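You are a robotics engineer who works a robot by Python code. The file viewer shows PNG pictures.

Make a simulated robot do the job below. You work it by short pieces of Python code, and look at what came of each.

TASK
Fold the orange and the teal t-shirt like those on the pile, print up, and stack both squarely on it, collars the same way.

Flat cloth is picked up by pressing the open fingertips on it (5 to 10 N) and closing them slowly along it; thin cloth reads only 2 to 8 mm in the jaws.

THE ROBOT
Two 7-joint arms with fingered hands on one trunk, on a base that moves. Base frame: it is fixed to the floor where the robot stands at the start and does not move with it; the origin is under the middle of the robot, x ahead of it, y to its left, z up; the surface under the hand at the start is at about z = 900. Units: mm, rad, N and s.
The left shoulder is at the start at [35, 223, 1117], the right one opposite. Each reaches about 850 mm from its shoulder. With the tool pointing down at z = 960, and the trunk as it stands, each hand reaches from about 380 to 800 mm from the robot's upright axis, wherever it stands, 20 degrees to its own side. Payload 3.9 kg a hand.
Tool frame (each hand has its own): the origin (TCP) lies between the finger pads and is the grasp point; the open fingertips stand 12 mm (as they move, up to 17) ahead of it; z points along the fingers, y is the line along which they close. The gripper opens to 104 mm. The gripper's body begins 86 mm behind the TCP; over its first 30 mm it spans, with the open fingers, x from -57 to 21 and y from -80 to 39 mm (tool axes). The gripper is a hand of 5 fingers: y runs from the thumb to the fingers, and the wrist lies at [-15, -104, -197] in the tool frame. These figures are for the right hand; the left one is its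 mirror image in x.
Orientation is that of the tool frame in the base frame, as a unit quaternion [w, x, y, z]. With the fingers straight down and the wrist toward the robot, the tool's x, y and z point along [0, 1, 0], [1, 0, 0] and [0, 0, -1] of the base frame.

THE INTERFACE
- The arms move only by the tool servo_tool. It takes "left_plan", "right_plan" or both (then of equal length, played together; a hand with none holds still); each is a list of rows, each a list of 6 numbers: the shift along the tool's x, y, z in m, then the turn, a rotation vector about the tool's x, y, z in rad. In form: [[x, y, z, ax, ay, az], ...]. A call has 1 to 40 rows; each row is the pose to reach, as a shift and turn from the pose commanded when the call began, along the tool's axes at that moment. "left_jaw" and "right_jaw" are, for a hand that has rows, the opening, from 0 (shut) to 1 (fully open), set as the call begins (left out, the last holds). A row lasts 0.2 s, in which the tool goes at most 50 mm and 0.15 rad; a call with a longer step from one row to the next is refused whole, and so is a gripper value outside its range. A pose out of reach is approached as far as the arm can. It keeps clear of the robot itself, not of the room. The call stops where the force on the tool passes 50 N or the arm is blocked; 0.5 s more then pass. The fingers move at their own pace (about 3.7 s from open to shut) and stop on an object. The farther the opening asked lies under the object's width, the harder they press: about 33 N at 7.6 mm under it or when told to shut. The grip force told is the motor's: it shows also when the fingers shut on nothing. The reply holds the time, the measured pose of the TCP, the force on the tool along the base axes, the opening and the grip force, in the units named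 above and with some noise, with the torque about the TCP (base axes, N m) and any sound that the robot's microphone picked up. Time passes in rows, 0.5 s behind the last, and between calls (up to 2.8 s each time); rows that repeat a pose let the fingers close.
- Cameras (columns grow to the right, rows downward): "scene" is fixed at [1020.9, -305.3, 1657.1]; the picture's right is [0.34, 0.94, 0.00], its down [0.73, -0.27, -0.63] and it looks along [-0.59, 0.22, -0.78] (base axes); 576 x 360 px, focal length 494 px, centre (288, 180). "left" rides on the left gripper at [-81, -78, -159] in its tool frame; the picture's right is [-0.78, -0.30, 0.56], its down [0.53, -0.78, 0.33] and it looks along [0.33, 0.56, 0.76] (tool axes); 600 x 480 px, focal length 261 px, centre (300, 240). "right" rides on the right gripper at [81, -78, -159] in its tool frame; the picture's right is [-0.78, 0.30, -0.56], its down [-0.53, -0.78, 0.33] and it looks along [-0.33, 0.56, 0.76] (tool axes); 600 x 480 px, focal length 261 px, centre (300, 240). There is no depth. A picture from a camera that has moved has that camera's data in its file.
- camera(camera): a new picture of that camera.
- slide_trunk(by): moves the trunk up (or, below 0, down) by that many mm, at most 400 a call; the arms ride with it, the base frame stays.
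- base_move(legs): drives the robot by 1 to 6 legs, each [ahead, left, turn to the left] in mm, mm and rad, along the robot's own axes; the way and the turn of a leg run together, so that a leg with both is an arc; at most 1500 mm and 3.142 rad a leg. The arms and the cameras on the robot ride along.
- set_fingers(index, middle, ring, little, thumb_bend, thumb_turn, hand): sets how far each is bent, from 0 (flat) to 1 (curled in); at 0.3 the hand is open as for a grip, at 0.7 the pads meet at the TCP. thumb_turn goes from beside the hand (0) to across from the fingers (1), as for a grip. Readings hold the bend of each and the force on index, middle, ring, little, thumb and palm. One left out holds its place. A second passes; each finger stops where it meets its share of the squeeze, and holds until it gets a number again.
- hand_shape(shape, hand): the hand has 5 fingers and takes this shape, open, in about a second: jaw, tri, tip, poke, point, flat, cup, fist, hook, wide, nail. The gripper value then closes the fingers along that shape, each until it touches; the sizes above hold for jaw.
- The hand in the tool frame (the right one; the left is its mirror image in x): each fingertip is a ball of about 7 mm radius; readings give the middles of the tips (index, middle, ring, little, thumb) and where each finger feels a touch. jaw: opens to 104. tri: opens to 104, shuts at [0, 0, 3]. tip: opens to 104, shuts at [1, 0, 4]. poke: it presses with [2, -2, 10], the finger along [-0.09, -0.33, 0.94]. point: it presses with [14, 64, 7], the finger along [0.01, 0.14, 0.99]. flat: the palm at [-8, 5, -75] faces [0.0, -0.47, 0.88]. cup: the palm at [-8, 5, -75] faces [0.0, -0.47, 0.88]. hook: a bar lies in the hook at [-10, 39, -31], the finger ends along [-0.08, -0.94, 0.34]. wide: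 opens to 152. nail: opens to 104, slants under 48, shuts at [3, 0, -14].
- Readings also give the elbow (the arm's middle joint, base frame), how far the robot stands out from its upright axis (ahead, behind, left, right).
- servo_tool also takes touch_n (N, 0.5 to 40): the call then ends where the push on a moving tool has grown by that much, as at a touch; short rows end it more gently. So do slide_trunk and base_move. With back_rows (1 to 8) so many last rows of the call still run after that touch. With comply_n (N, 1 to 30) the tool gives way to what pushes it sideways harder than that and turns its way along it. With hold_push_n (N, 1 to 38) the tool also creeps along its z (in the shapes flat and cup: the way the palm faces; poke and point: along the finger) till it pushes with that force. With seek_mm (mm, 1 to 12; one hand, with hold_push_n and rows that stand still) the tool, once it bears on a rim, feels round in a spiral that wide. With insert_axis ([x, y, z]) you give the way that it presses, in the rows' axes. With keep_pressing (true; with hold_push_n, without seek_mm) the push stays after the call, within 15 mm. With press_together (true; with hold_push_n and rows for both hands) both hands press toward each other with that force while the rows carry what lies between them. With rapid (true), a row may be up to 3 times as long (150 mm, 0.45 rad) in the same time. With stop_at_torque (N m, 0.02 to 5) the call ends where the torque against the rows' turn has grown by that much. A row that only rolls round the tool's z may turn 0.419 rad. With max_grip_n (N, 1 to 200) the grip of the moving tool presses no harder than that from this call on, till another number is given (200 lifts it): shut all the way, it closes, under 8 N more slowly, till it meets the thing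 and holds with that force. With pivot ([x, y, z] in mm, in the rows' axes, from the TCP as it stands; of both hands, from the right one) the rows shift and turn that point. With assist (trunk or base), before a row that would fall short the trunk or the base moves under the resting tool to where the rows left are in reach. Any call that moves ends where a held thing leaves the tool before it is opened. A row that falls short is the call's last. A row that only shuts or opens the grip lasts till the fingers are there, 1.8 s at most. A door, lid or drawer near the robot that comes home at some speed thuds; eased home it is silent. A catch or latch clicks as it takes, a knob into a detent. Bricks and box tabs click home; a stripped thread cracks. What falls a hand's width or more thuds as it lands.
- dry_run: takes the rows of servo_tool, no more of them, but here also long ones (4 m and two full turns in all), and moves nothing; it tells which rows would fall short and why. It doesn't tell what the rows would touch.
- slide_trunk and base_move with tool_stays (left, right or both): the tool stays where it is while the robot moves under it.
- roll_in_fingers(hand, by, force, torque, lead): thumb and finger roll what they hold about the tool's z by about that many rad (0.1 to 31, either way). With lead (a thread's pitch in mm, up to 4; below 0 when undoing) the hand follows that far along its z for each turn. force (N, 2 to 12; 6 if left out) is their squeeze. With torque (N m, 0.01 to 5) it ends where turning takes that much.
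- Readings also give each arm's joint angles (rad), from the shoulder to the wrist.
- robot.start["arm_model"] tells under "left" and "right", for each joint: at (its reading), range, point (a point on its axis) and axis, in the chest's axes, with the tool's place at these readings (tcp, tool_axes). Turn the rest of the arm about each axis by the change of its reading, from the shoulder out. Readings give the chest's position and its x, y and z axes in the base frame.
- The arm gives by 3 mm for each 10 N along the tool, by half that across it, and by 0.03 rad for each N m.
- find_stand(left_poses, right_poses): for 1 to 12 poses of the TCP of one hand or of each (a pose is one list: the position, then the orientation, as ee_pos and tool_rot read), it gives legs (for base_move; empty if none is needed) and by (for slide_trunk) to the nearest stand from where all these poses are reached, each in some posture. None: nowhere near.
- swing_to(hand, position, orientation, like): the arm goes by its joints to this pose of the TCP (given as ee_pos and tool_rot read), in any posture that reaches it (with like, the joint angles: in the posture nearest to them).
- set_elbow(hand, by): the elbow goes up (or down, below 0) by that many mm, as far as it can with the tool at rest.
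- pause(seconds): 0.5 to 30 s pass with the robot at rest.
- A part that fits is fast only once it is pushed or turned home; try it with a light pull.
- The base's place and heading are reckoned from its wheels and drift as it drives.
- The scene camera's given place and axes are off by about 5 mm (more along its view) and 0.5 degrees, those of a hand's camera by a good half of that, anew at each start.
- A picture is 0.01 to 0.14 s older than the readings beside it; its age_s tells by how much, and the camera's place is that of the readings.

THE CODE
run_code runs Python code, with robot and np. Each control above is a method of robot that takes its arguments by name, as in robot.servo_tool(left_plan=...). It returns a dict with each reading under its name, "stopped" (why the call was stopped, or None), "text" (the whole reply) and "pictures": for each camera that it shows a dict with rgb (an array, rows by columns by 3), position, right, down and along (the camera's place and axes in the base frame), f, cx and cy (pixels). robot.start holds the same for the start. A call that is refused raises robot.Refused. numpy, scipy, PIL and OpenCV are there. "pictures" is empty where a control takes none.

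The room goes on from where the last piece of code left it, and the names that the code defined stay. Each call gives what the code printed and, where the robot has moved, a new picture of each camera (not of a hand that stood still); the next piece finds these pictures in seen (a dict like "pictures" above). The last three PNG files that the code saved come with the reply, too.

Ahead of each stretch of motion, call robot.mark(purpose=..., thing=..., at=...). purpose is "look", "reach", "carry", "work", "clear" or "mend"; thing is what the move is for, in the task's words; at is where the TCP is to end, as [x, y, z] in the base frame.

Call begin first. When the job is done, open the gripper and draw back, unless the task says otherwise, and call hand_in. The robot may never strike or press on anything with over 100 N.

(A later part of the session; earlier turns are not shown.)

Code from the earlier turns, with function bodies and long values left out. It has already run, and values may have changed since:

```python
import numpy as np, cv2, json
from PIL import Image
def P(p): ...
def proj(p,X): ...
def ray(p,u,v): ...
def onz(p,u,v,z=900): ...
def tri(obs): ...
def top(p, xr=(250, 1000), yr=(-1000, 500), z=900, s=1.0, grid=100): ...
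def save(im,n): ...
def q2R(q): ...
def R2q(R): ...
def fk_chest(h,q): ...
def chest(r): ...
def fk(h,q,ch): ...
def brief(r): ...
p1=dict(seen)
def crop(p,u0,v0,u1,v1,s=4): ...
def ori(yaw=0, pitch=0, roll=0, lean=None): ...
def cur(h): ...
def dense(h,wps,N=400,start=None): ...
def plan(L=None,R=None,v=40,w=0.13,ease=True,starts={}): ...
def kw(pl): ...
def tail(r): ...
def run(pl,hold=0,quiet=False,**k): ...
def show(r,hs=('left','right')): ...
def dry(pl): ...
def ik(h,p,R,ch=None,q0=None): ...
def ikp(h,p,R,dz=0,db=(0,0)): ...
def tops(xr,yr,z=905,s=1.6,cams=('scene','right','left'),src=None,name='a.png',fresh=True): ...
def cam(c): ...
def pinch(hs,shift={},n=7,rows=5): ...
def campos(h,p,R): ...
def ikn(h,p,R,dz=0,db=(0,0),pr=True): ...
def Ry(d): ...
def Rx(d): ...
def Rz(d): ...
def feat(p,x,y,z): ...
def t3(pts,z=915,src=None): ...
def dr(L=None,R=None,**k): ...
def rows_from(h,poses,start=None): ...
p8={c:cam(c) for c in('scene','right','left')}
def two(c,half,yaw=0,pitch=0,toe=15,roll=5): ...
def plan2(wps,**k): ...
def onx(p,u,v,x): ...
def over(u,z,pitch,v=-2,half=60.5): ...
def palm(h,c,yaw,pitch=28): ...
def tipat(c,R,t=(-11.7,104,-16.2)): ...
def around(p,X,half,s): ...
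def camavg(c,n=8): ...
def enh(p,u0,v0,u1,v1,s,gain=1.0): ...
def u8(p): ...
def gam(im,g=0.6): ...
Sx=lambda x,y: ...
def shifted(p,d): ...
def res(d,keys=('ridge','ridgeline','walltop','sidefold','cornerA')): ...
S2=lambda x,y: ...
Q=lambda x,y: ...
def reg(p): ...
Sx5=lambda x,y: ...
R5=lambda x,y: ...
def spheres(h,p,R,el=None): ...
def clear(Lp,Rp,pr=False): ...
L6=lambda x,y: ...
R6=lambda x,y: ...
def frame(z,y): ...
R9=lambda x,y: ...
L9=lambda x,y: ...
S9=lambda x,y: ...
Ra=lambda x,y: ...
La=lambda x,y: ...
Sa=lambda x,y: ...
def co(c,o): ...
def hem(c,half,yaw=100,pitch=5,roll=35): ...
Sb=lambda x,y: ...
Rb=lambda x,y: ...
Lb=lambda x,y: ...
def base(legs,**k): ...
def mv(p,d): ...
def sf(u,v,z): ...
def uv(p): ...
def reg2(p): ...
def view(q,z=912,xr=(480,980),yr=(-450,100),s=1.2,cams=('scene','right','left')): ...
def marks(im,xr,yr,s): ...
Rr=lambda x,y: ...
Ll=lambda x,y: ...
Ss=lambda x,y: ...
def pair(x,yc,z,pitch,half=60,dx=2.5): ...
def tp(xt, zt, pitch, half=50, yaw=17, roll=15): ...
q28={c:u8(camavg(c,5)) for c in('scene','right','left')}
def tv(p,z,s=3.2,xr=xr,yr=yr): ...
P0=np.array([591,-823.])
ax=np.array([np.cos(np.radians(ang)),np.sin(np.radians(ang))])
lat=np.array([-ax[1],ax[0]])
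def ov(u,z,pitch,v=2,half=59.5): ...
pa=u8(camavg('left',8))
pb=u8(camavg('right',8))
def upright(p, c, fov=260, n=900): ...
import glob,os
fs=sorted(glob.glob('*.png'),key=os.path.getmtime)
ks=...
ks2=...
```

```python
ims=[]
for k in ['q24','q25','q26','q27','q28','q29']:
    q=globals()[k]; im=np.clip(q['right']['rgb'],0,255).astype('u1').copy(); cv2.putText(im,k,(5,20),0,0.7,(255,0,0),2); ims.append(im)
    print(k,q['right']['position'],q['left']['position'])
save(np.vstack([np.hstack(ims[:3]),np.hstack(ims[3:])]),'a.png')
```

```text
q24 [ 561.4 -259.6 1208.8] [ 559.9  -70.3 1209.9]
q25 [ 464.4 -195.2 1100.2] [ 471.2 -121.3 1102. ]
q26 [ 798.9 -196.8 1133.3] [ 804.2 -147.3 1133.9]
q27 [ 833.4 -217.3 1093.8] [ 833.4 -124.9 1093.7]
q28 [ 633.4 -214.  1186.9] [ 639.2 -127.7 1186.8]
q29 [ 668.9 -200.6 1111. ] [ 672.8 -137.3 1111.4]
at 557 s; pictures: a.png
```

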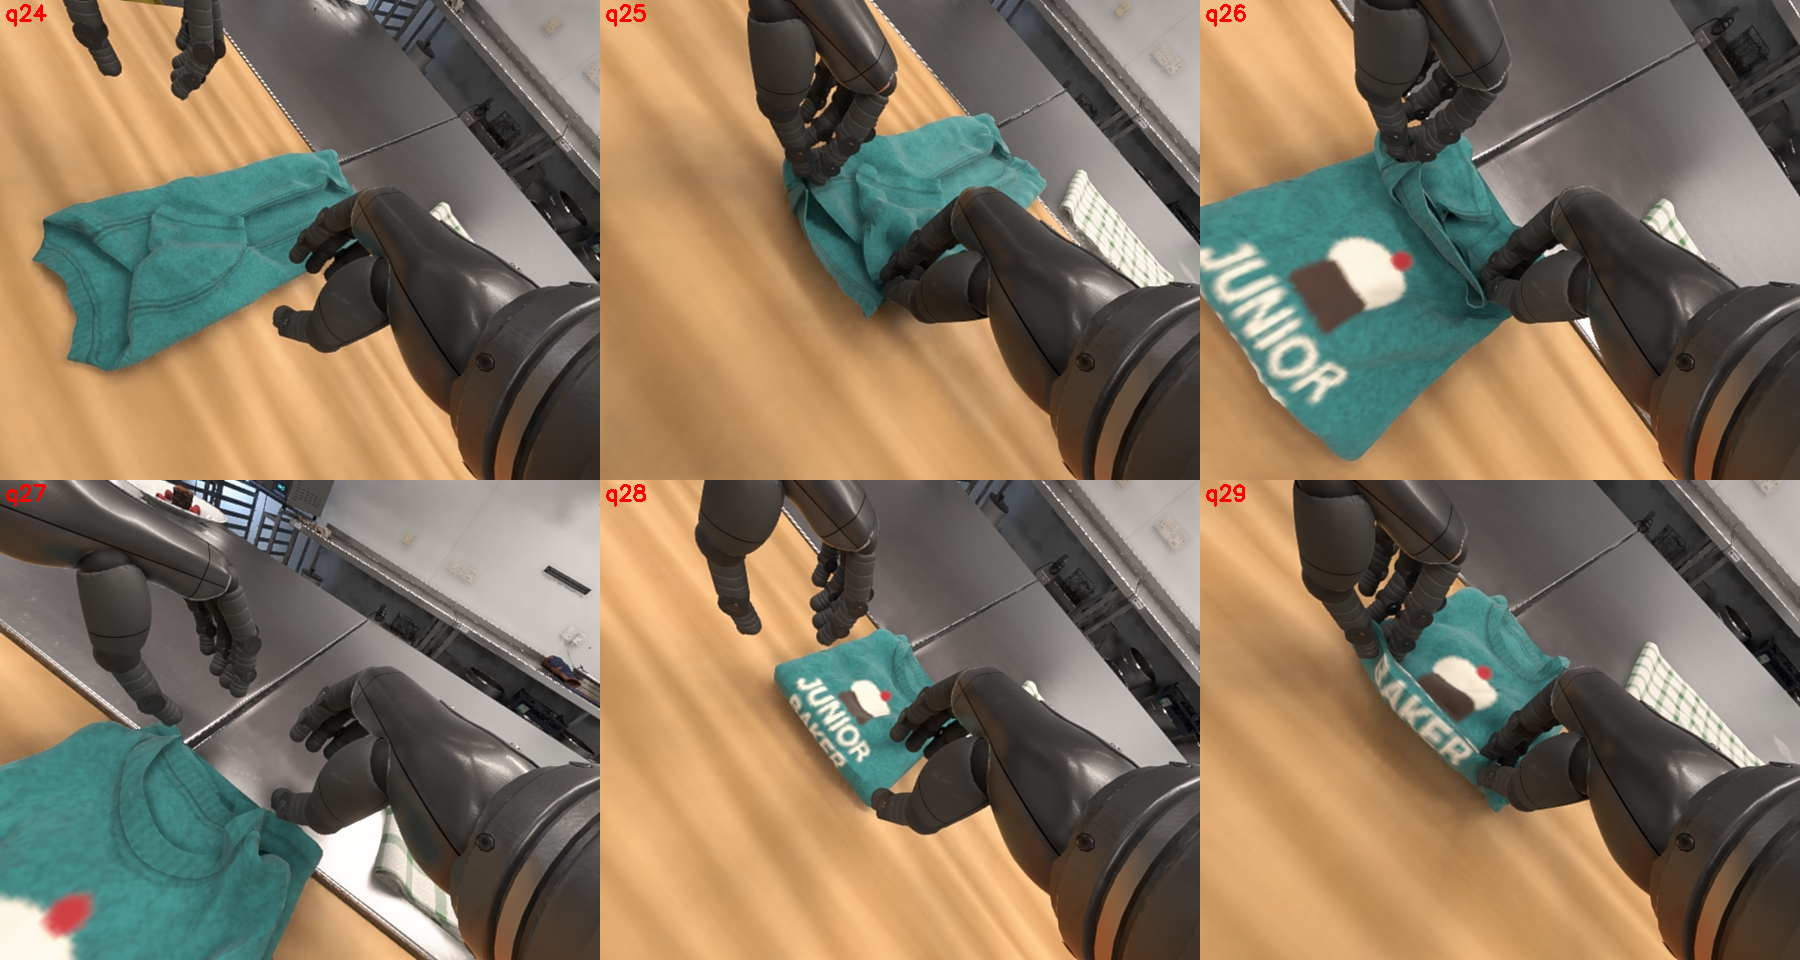

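```python
def mk(rgb,pose,h):
    p,R=pose
    sx=-1 if h=='left' else 1
    ref=pa if h=='left' else pb
    c,Rc=cur(h)
    T=R@Rc.T
    return dict(rgb=rgb,position=p+T@(np.array(ref['position'])-c),right=T@np.array(ref['right']),down=T@np.array(ref['down']),along=T@np.array(ref['along']),f=ref['f'],cx=ref['cx'],cy=ref['cy'])
im=np.array(Image.open('q34.png'))
o=ov(106,1076,12)
l34=mk(np.ascontiguousarray(im[:,:600]),(np.array([691.3,-752.6,1075.3]),o[0][1]),'left')
r34=mk(np.ascontiguousarray(im[:,600:]),(np.array([702.8,-870.0,1076.7]),o[1][1]),'right')
print(l34['position'],r34['position'])
def tr(obs):
    A=np.zeros((3,3));b=np.zeros(3)
    for p,P in obs:
        o=np.array(p['position'],float); d=np.array(P,float)-o; d/=np.linalg.norm(d)
        M=np.eye(3)-np.outer(d,d); A+=M; b+=M@o
    return np.linalg.solve(A,b).round(0)
print('left bump',tr([(l34,(811,-770,966)),(pa,(803,-771,975))]),tr([(r34,(815,-770,966)),(pb,(807,-773,975))]),tr([(pa,(803,-771,975)),(pb,(807,-773,975))]))
print('right shoulder',tr([(l34,(838,-868,966)),(pa,(839,-875,975))]))
print('cherry',tr([(pa,(705,-806,975)),(pb,(708,-799,975))]))
print('cup corner',tr([(pa,(660,-786,975)),(pb,(664,-780,975))]),tr([(pa,(657,-831,975)),(pb,(661,-829,975))]))
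print('orange B',tr([(pa,(592,-787,975)),(pb,(596,-791,975))]),tr([(l34,(600,-785,966)),(pa,(592,-787,975))]),tr([(r34,(604,-784,966)),(pb,(596,-791,975))]))
save(np.hstack([tv(pa,990,xr=(560,850)),tv(pb,990,xr=(560,850))]),'a.png')
```

```text
[ 567.90780186 -794.48872946 1220.13103874] [ 573.13660222 -853.96795076 1221.63266255]
left bump [ 801. -771.  976.] [ 806. -773.  976.] [ 818. -770.  967.]
right shoulder [ 812. -865.  990.]
cherry [ 687. -805.  993.]
cup corner [ 650. -787.  990.] [ 654. -830.  981.]
orange B [ 600. -786.  961.] [ 602. -785.  952.] [ 606. -781.  951.]
at 557 s; pictures: a.png
```

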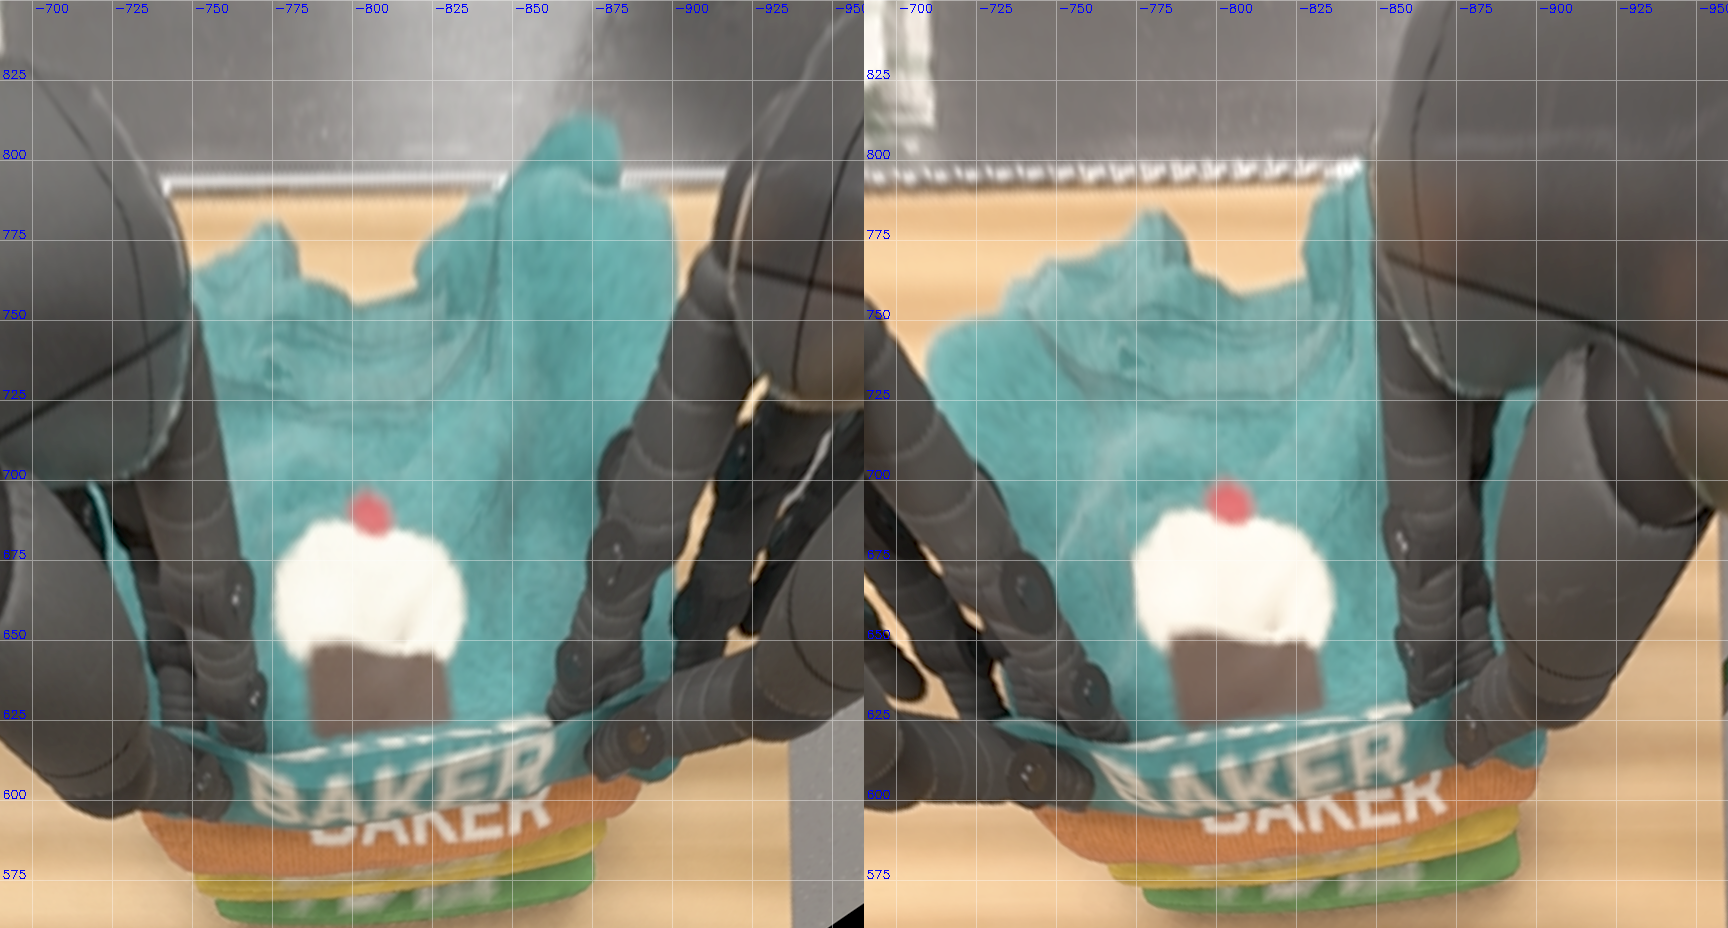

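```python
save(np.hstack([tv(u8(q28['left']),922,xr=(690,980),yr=(-300,-30)),tv(u8(q28['right']),922,xr=(690,980),yr=(-300,-30))]),'a.png')
```

```text
at 557 s; pictures: a.png
```

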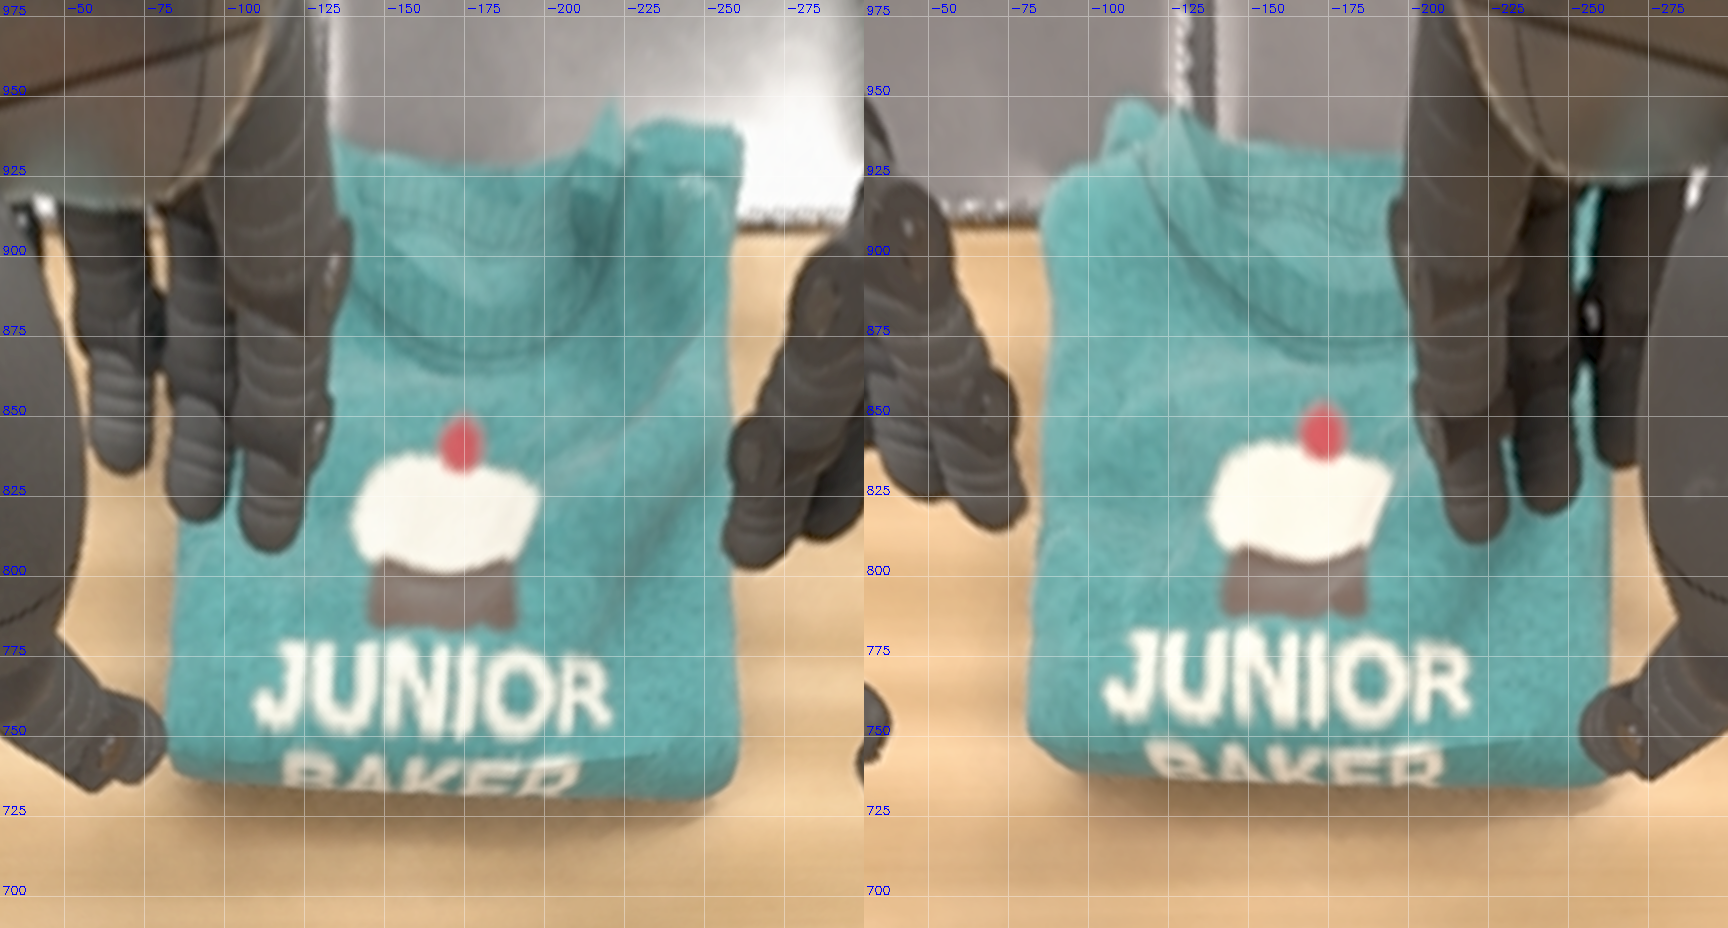

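```python
r=run(plan2([ov(21,994,4)],v=5,ease=False))
WU=[ov(20,1030,4),ov(30,1110,2,half=64)]
print(dr(L=[w[0] for w in WU],R=[w[1] for w in WU]), clear(*WU[-1]))
c=(WU[-1][0][0]+WU[-1][1][0])/2
robot.mark(purpose='clear',thing='teal t-shirt',at=[float(x) for x in c])
o=ov(21,994,4)
r=run({'left':[o[0]]*5,'right':[o[1]]*5},left_jaw=0.36,right_jaw=0.36)
pl_=cam('left'); pr_=cam('right')
save(np.hstack([gam(upright(pl_,[700,-812,975]),0.8),gam(upright(pr_,[700,-812,975]),0.8)]),'a.png')
```

```text
t 558.1 stopped None chest z 1188.5 [("left joints allow a turn about the tool's z of", [0.524, -2.269]), ("right joints allow a turn about the tool's z of", [2.443, -3.316])]
  left [606.0, -759.5, 994.3] F [0.6, 0.3, 0.1] w 0.0 g 33.3 ff [0.0, 0.1, 0.0, 0.0, 0.0, 0.0] q [1.9, 0.46, -1.94, 1.92, 1.01, -0.96, 1.46] el [420.0, -416.0, 1269.0]
  right [618.0, -878.4, 993.7] F [0.5, 0.4, -0.5] w 0.0 g 33.0 ff [0.0, 0.1, 0.1, 0.0, 0.0, 0.0] q [1.3, 0.82, -1.21, 1.96, 1.04, -1.16, 0.73] el [378.0, -1219.0, 1123.0]
(4, ['every row is in reach']) ([1.0, 10.0, 10.0], 0, np.float64(0.71), 0, np.float64(0.69))
t 559.7 stopped None chest z 1188.5 [('left_mean force', [-0.11, 0.99, 0.22]), ('right_mean force', [0.41, -0.29, -0.58]), ("left joints allow a turn about the tool's z of", [0.524, -2.269]), ("right joints allow a turn about the tool's z of", [2.443, -3.316])]
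  left [605.5, -759.8, 993.2] F [-0.3, 1.3, 0.3] w 38.6 g 0.0 ff [0.0, 0.1, 0.0, 0.0, 0.0, 0.0] q [1.89, 0.47, -1.93, 1.92, 1.01, -0.95, 1.46] el [420.0, -415.0, 1267.0]
  right [617.9, -878.6, 993.6] F [0.4, -0.4, -0.7] w 38.6 g 0.0 ff [0.1, 0.1, 0.0, 0.0, 0.0, 0.0] q [1.3, 0.81, -1.21, 1.95, 1.06, -1.17, 0.72] el [379.0, -1217.0, 1124.0]
at 560 s; pictures: scene, right, left, a.png
```

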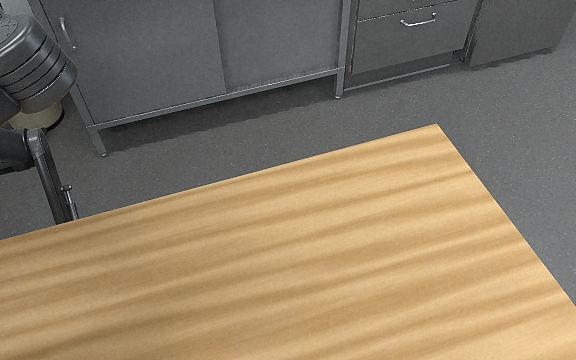

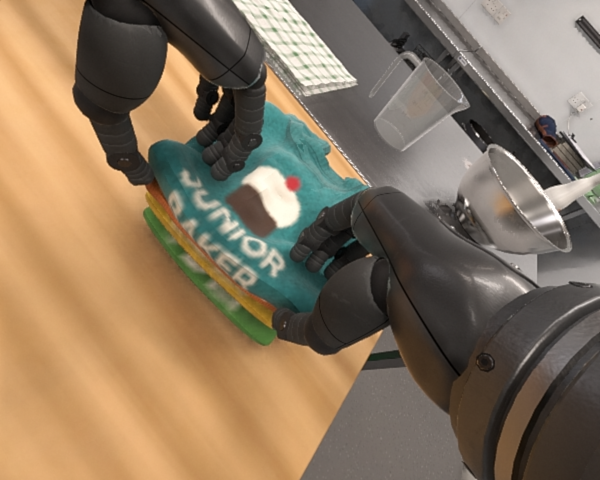

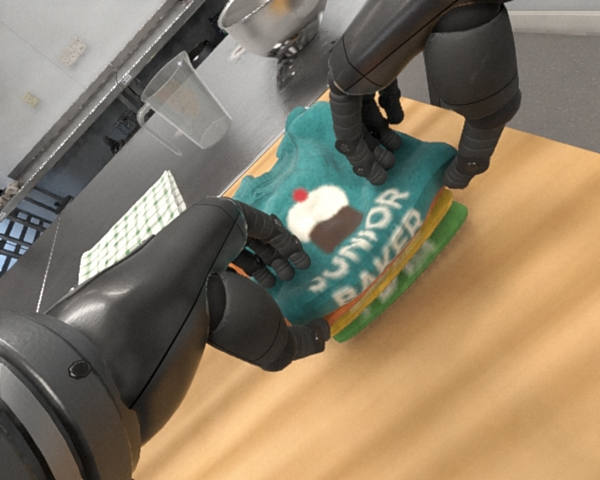

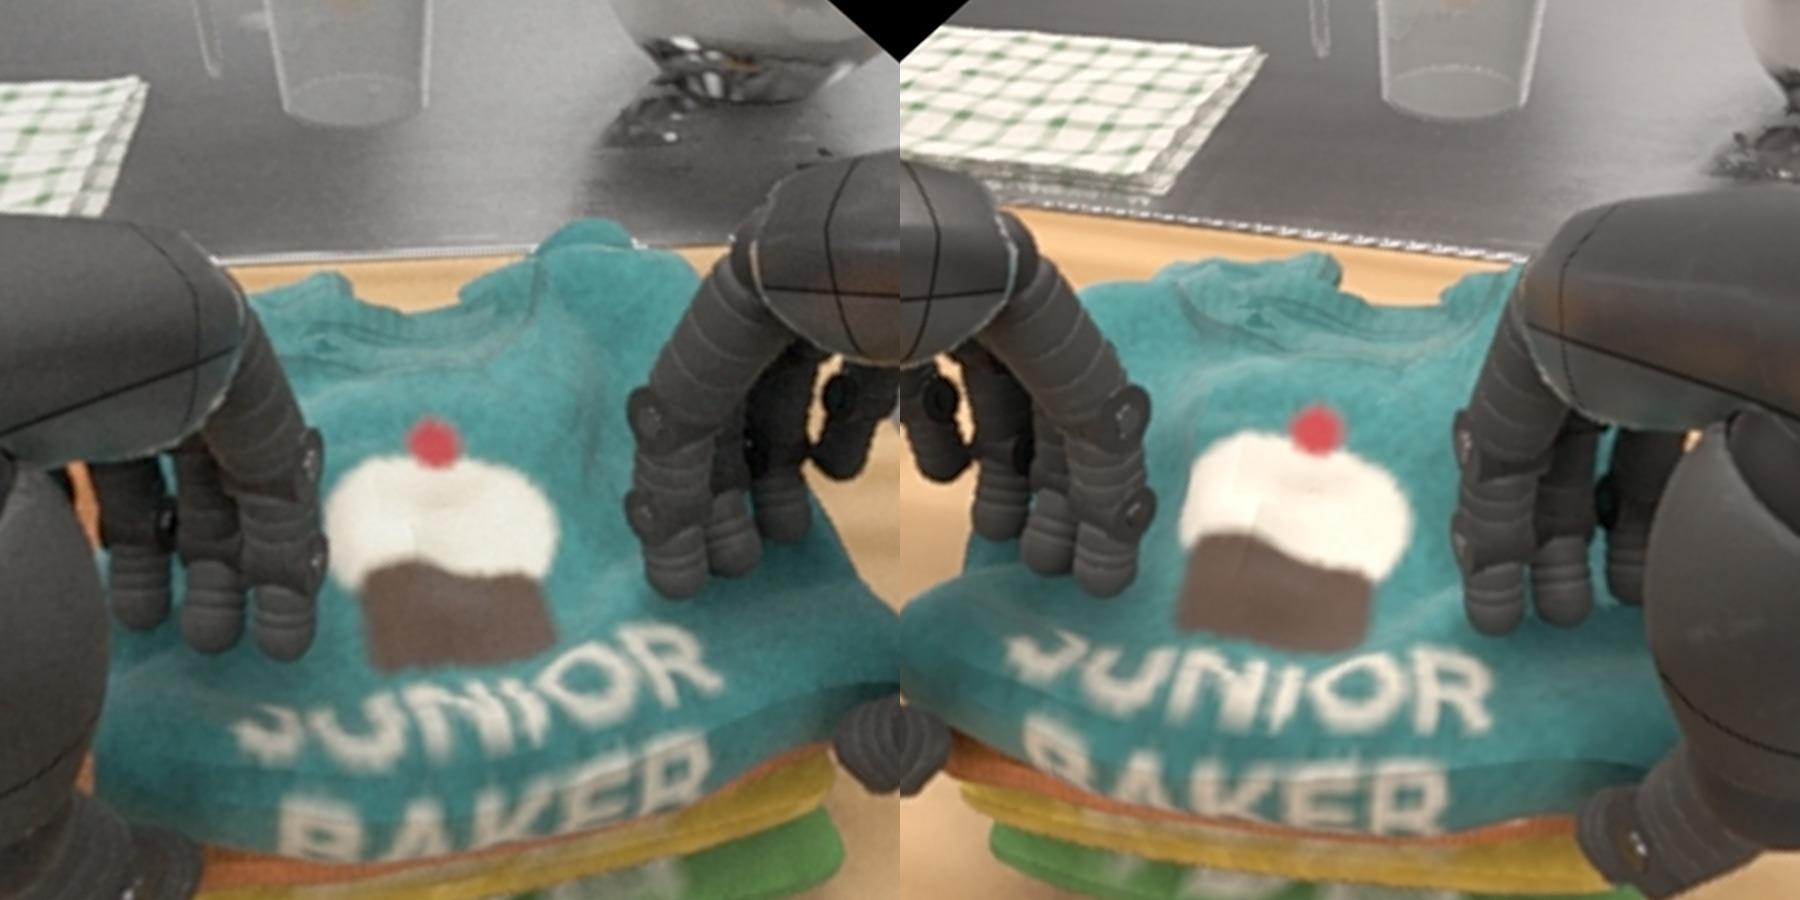

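```python
WU=[ov(21,1030,4,half=62),ov(60,1140,-4,half=115)]
print(clear(*ov(21,994,4)),clear(*WU[0]),clear(*WU[-1]))
d=dr(L=[w[0] for w in WU],R=[w[1] for w in WU]); print(d)
if 'every row is in reach' in d[1][0]:
    c=(WU[-1][0][0]+WU[-1][1][0])/2
    robot.mark(purpose='clear',thing='teal t-shirt',at=[float(x) for x in c])
    r=run(plan2(WU,v=28))
    pa=u8(camavg('left',6)); pb=u8(camavg('right',6))
    print(pa['position'],pb['position'])
    save(np.hstack([gam(upright(pa,[700,-812,975],fov=300),0.8),gam(upright(pb,[700,-812,975],fov=300),0.8)]),'a.png')
    save(np.hstack([tv(pa,985,xr=(560,850)),tv(pb,985,xr=(560,850))]),'b.png')
```

```text
([-8.0, 10.0, 10.0], 0, np.float64(0.6), 0, np.float64(0.56)) ([-3.0, 10.0, 10.0], 0, np.float64(0.6), 0, np.float64(0.56)) ([103.0, 10.0, 10.0], 0, np.float64(0.68), 0, np.float64(0.68))
(5, ['every row is in reach'])
t 562.7 stopped None chest z 1189.7 [("left joints allow a turn about the tool's z of", [1.92, -2.094]), ("right joints allow a turn about the tool's z of", [2.269, -1.571])]
  left [640.3, -700.4, 1139.2] F [-0.3, 0.8, 0.0] w 38.6 g 0.1 ff [0.0, 0.0, 0.1, 0.0, 0.0, 0.0] q [2.08, 0.56, -1.77, 1.62, 1.66, -1.11, 0.87] el [385.0, -389.0, 1319.0]
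  right [660.7, -929.8, 1139.7] F [0.3, -0.3, -0.6] w 37.4 g 0.1 ff [0.1, 0.0, 0.0, 0.0, 0.1, 0.0] q [1.6, 0.73, -1.09, 1.56, 1.47, -1.46, 0.41] el [404.0, -1198.0, 1199.0]
[ 562.8 -738.2 1313.8] [ 574.6 -910.  1313.6]
at 563 s; pictures: scene, right, left, a.png, b.png
```

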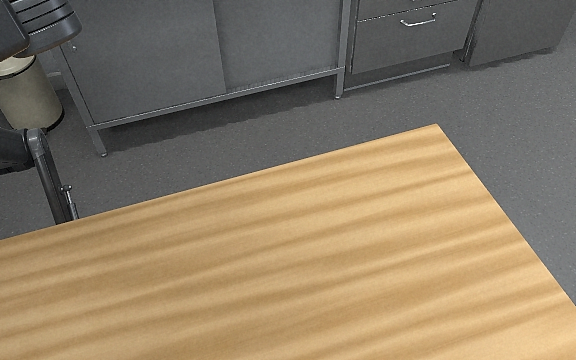

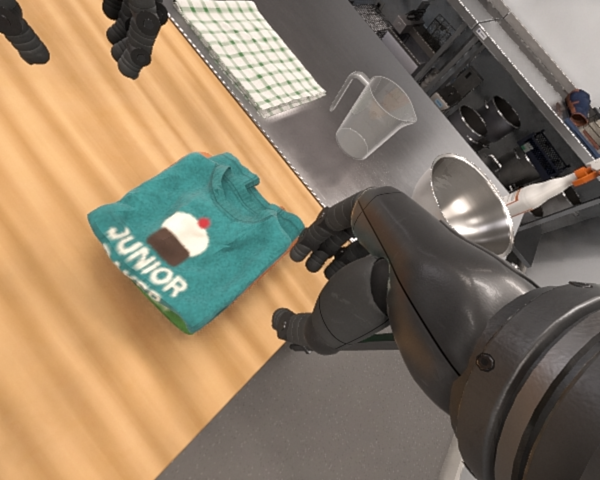

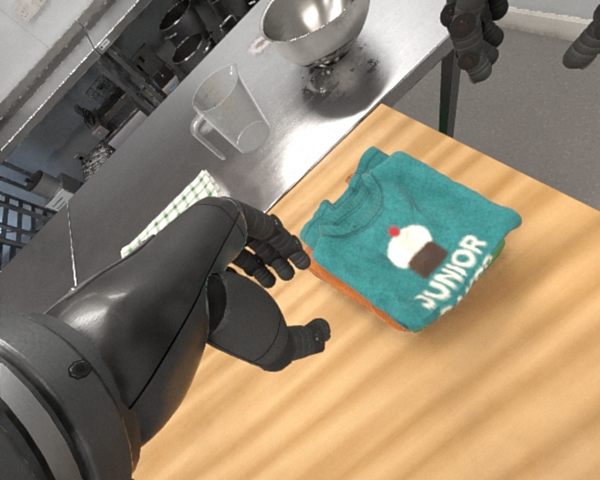

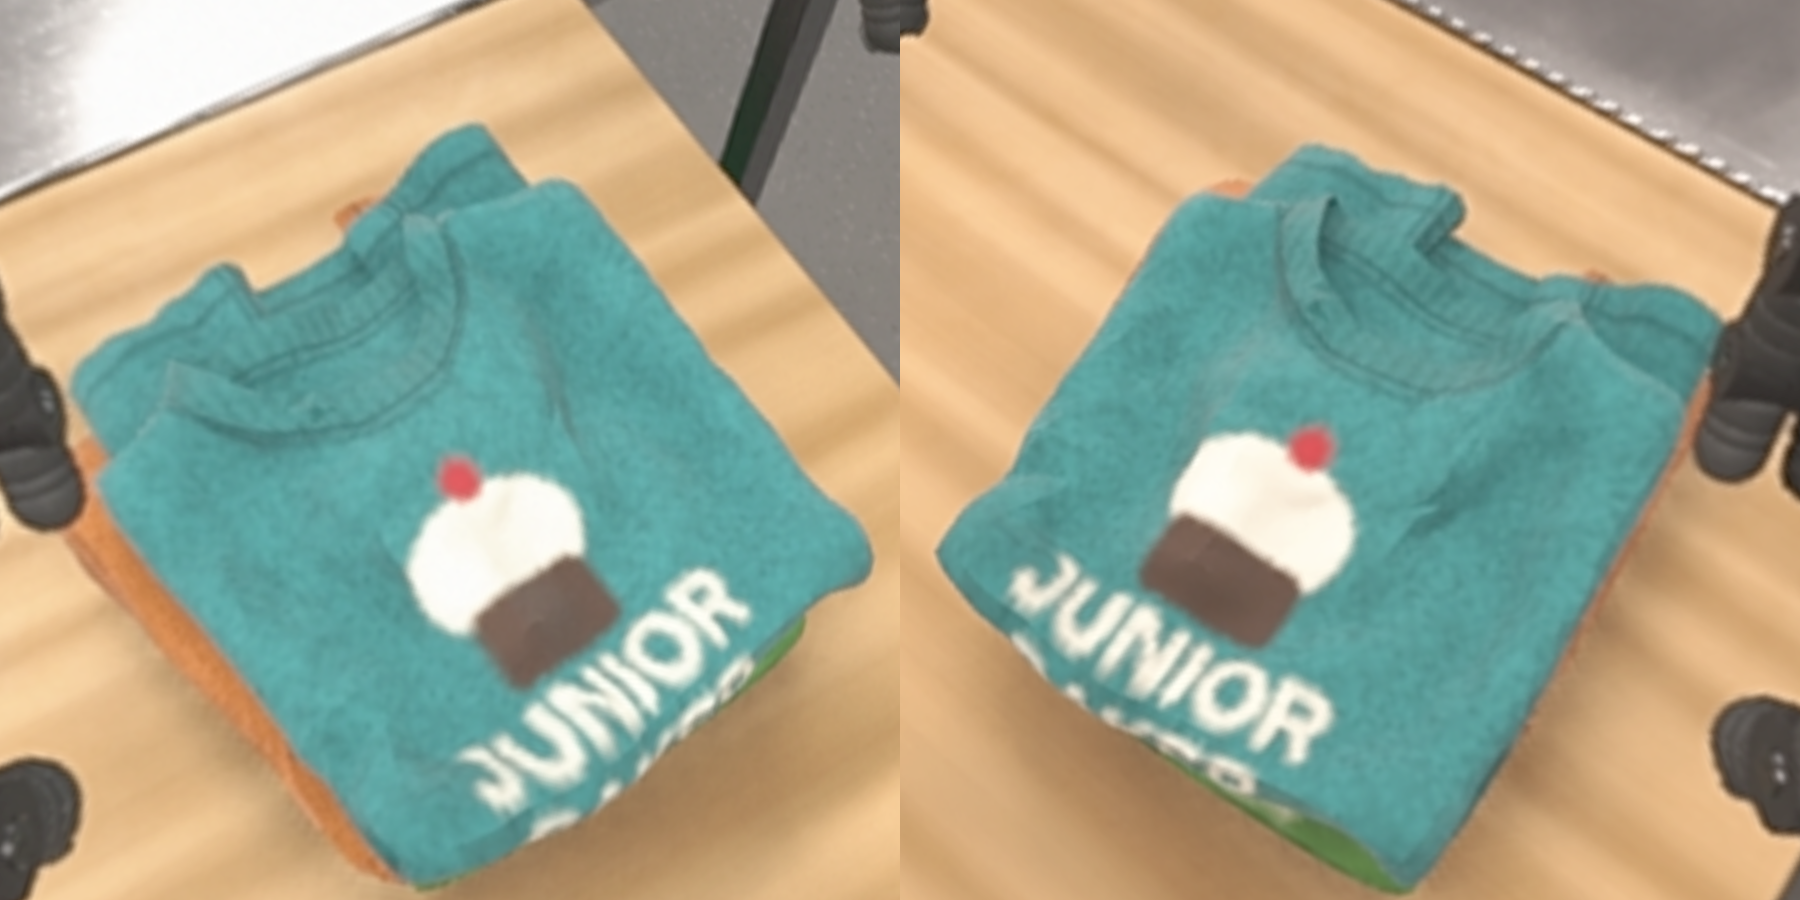

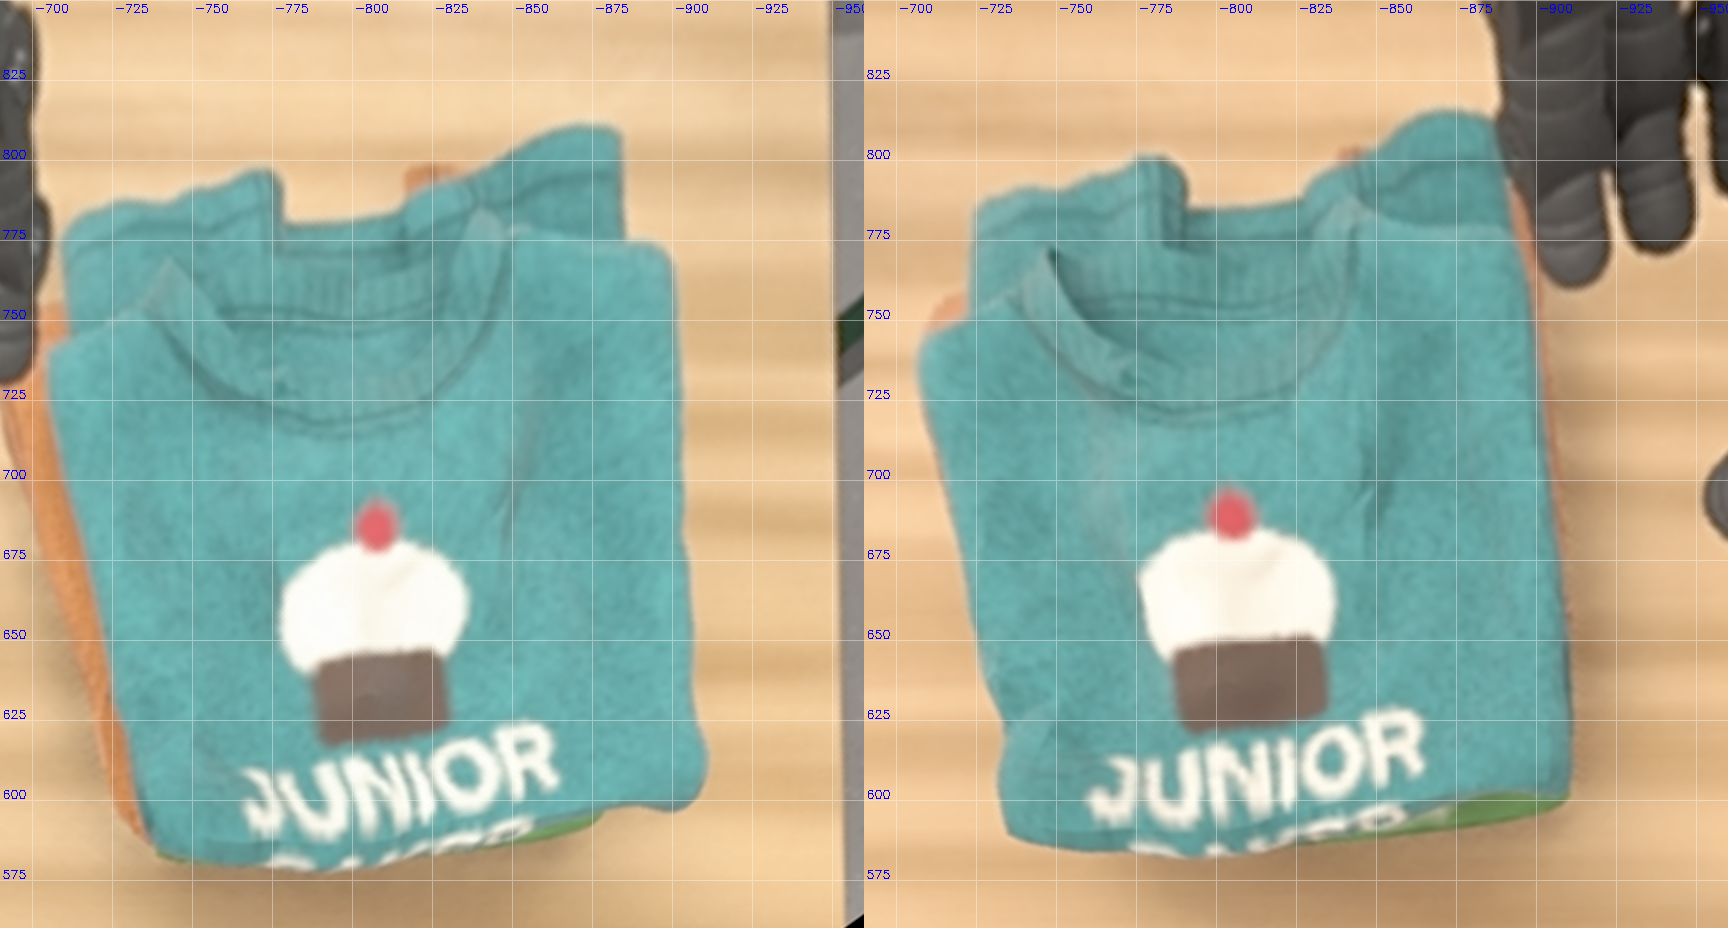

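```python
best=[]
for k in ks:
    q=globals()[k]
    for h in ('left','right'):
        if h not in q: continue
        im=np.clip(q[h]['rgb'],0,255).astype('u1'); hsv=cv2.cvtColor(im,cv2.COLOR_RGB2HSV)
        m=(hsv[...,0]>20)&(hsv[...,0]<32)&(hsv[...,1]>150)&(hsv[...,2]>120)
        best.append((int(m.sum()),k,h))
best.sort(reverse=True); print(best[:10])
ims=[]
for n,k,h in best[:6]:
    im=np.clip(globals()[k][h]['rgb'],0,255).astype('u1').copy(); cv2.putText(im,k+h,(5,20),0,0.7,(255,0,0),2); ims.append(im)
save(np.vstack([np.hstack(ims[:3]),np.hstack(ims[3:])]),'a.png')
```

```text
[(11420, 'p8', 'right'), (5366, 'p10', 'right'), (3136, 'p1', 'left'), (2939, 'p1', 'right'), (1699, 'q4', 'left'), (1694, 'q5', 'left'), (1693, 'q1', 'left'), (1687, 'q2', 'left'), (1686, 'pB', 'left'), (1686, 'pA', 'left')]
at 563 s; pictures: a.png
```

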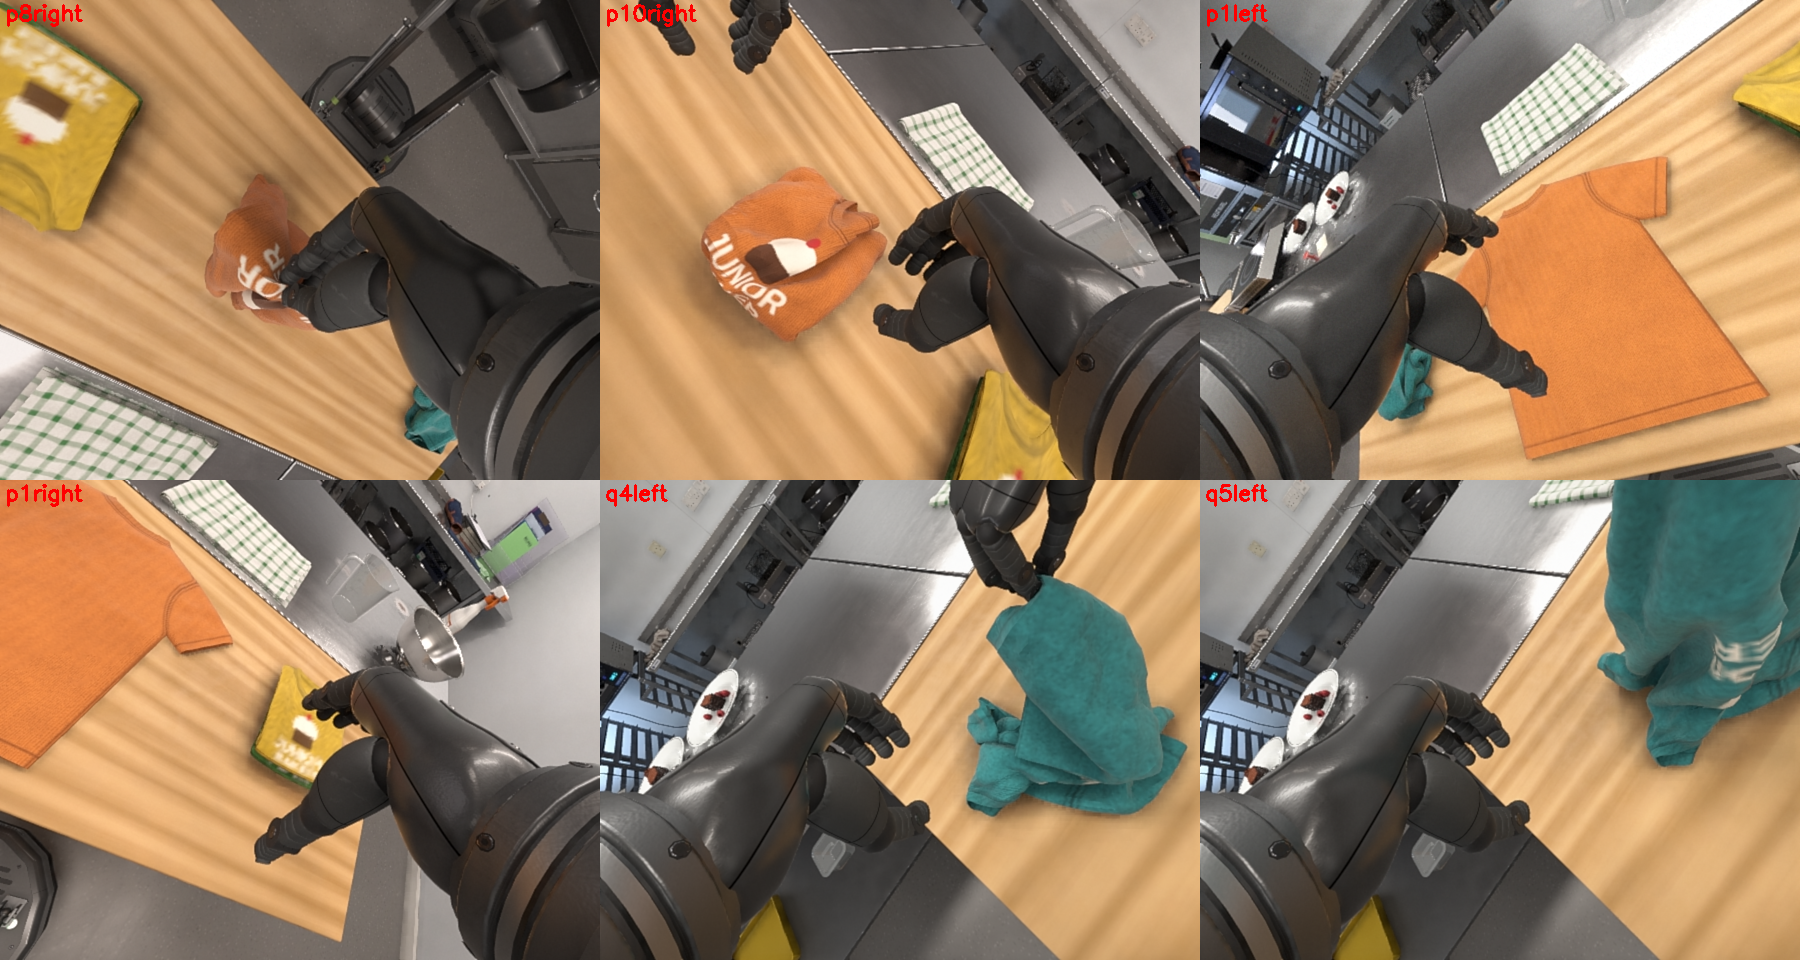

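```python
A=gam(top(u8(p8['right']),xr=(560,850),yr=(-980,-710),z=935,s=2.2,grid=25),0.8)
B=gam(top(u8(p1['right']),xr=(560,850),yr=(-980,-710),z=935,s=2.2,grid=25),0.8)
C=gam(top(pb,xr=(560,850),yr=(-950,-680),z=985,s=2.2,grid=25),0.8)
save(np.hstack([A,B,C]),'a.png')
for nm,p in (('L',pa),('R',pb)):
    s=2.0; im=top(p,xr=(560,850),yr=(-950,-680),z=983,s=s,grid=0)
    hsv=cv2.cvtColor(im,cv2.COLOR_RGB2HSV); m=((hsv[...,0]>75)&(hsv[...,0]<100)&(hsv[...,1]>60)).astype('u1')
    m=cv2.morphologyEx(m,cv2.MORPH_CLOSE,np.ones((25,25),'u1'))
    cs,_=cv2.findContours(m,cv2.RETR_EXTERNAL,cv2.CHAIN_APPROX_NONE); c=max(cs,key=cv2.contourArea)
    M=np.zeros_like(m); cv2.drawContours(M,[c],-1,1,-1)
    rr,cc=np.nonzero(M); X=np.stack([850-rr/s,-680-cc/s],1)-P0
    u=X@ax; v=X@lat
    print(nm,'u',np.percentile(u,[0.3,50,99.7]).round(0),'v',np.percentile(v,[0.3,50,99.7]).round(0),'mean',u.mean().round(1),v.mean().round(1),'area',M.sum()/s/s,172*210, 'rect',np.round(np.array(cv2.minAreaRect(c)[1])/s),round(cv2.minAreaRect(c)[2],1))
```

```text
L u [ -5. 102. 210.] v [-90.   4. 100.] mean 101.3 3.4 area 37835.75 36120 rect [220. 198.] 81.9
R u [ -1. 104. 214.] v [-89.   2.  98.] mean 103.7 1.4 area 37079.5 36120 rect [218. 192.] 80.4
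at 563 s; pictures: a.png
```

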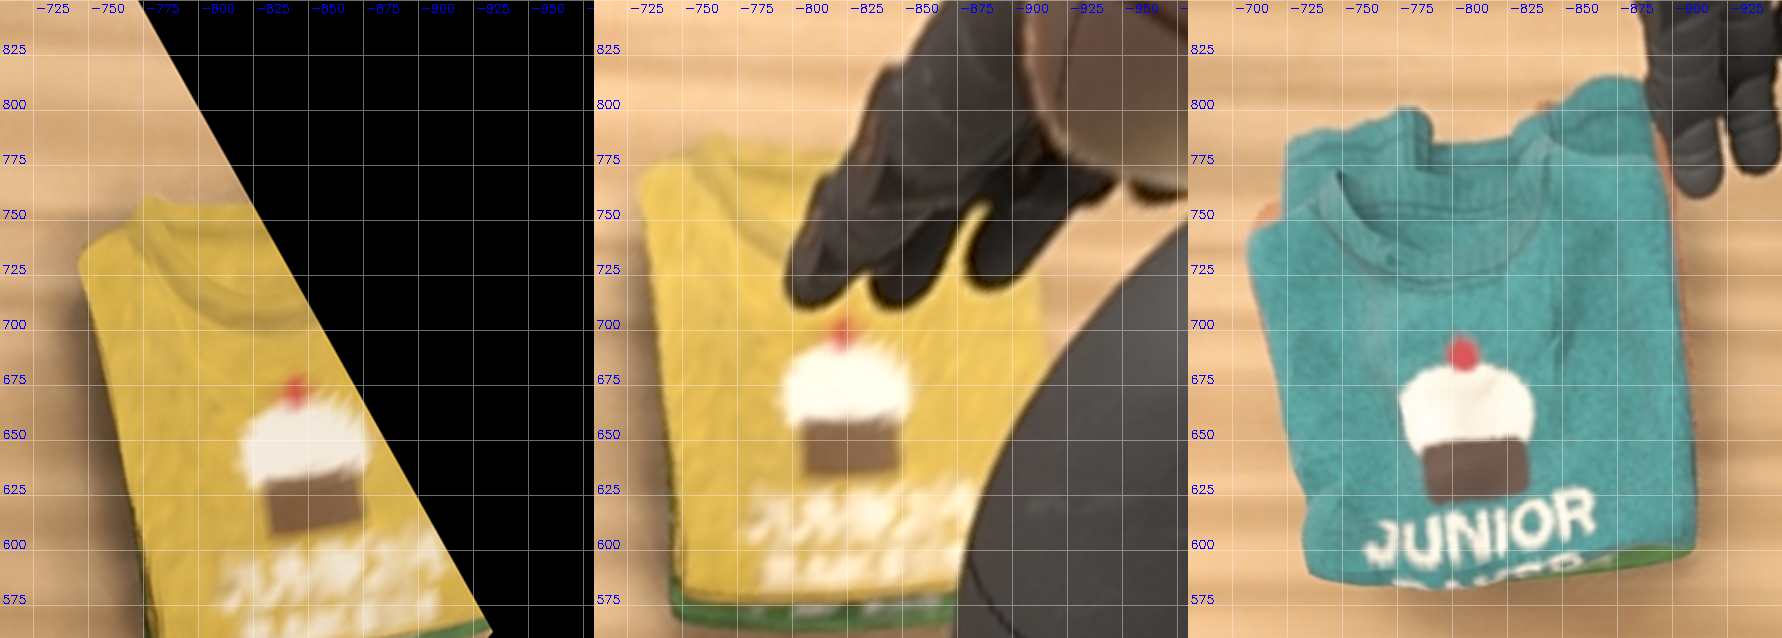

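```python
for cand in [ov(-90,1130,6,half=150),ov(-70,1130,10,half=150),ov(-40,1140,6,half=150)]:
    d=dr(L=[cand[0]],R=[cand[1]]); print(d,clear(*cand))
    if 'every row is in reach' in d[1][0]: break
else: cand=None
if cand is not None:
    c=(cand[0][0]+cand[1][0])/2
    robot.mark(purpose='clear',thing='the pile of t-shirts',at=[float(x) for x in c])
    r=run(plan2([cand],v=16),left_jaw=1.0,right_jaw=1.0)
    pa=u8(camavg('left',6)); pb=u8(camavg('right',6))
    print(pa['position'],pb['position'])
    save(np.hstack([gam(upright(pa,[690,-812,955],fov=320),0.8),gam(upright(pb,[690,-812,955],fov=320),0.8)]),'a.png')
```

```text
(5, ['every row is in reach']) ([173.0, 10.0, 10.0], 0, np.float64(0.16), 0, np.float64(0.27))
t 565.5 stopped None chest z 1188.2 [("left joints allow a turn about the tool's z of", [4.014, -2.618]), ("right joints allow a turn about the tool's z of", [2.793, -3.491])]
  left [486.0, -680.3, 1130.1] F [-0.2, 0.9, -0.1] w 96.3 g 0.0 ff [0.0, 0.1, 0.0, 0.0, 0.0, 0.0] q [2.26, 0.83, -1.76, 2.35, 1.4, -1.17, 1.36] el [315.0, -319.0, 1329.0]
  right [516.1, -977.9, 1129.9] F [0.3, 0.0, -0.1] w 95.0 g 0.0 ff [0.0, 0.0, 0.0, 0.0, 0.0, 0.0] q [1.5, 1.22, -0.96, 2.24, 1.51, -1.34, 0.63] el [280.0, -1297.0, 1186.0]
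[ 378.3 -720.3 1287.3] [ 401.6 -960.3 1287.3]
at 568 s; pictures: scene, right, left, a.png
```

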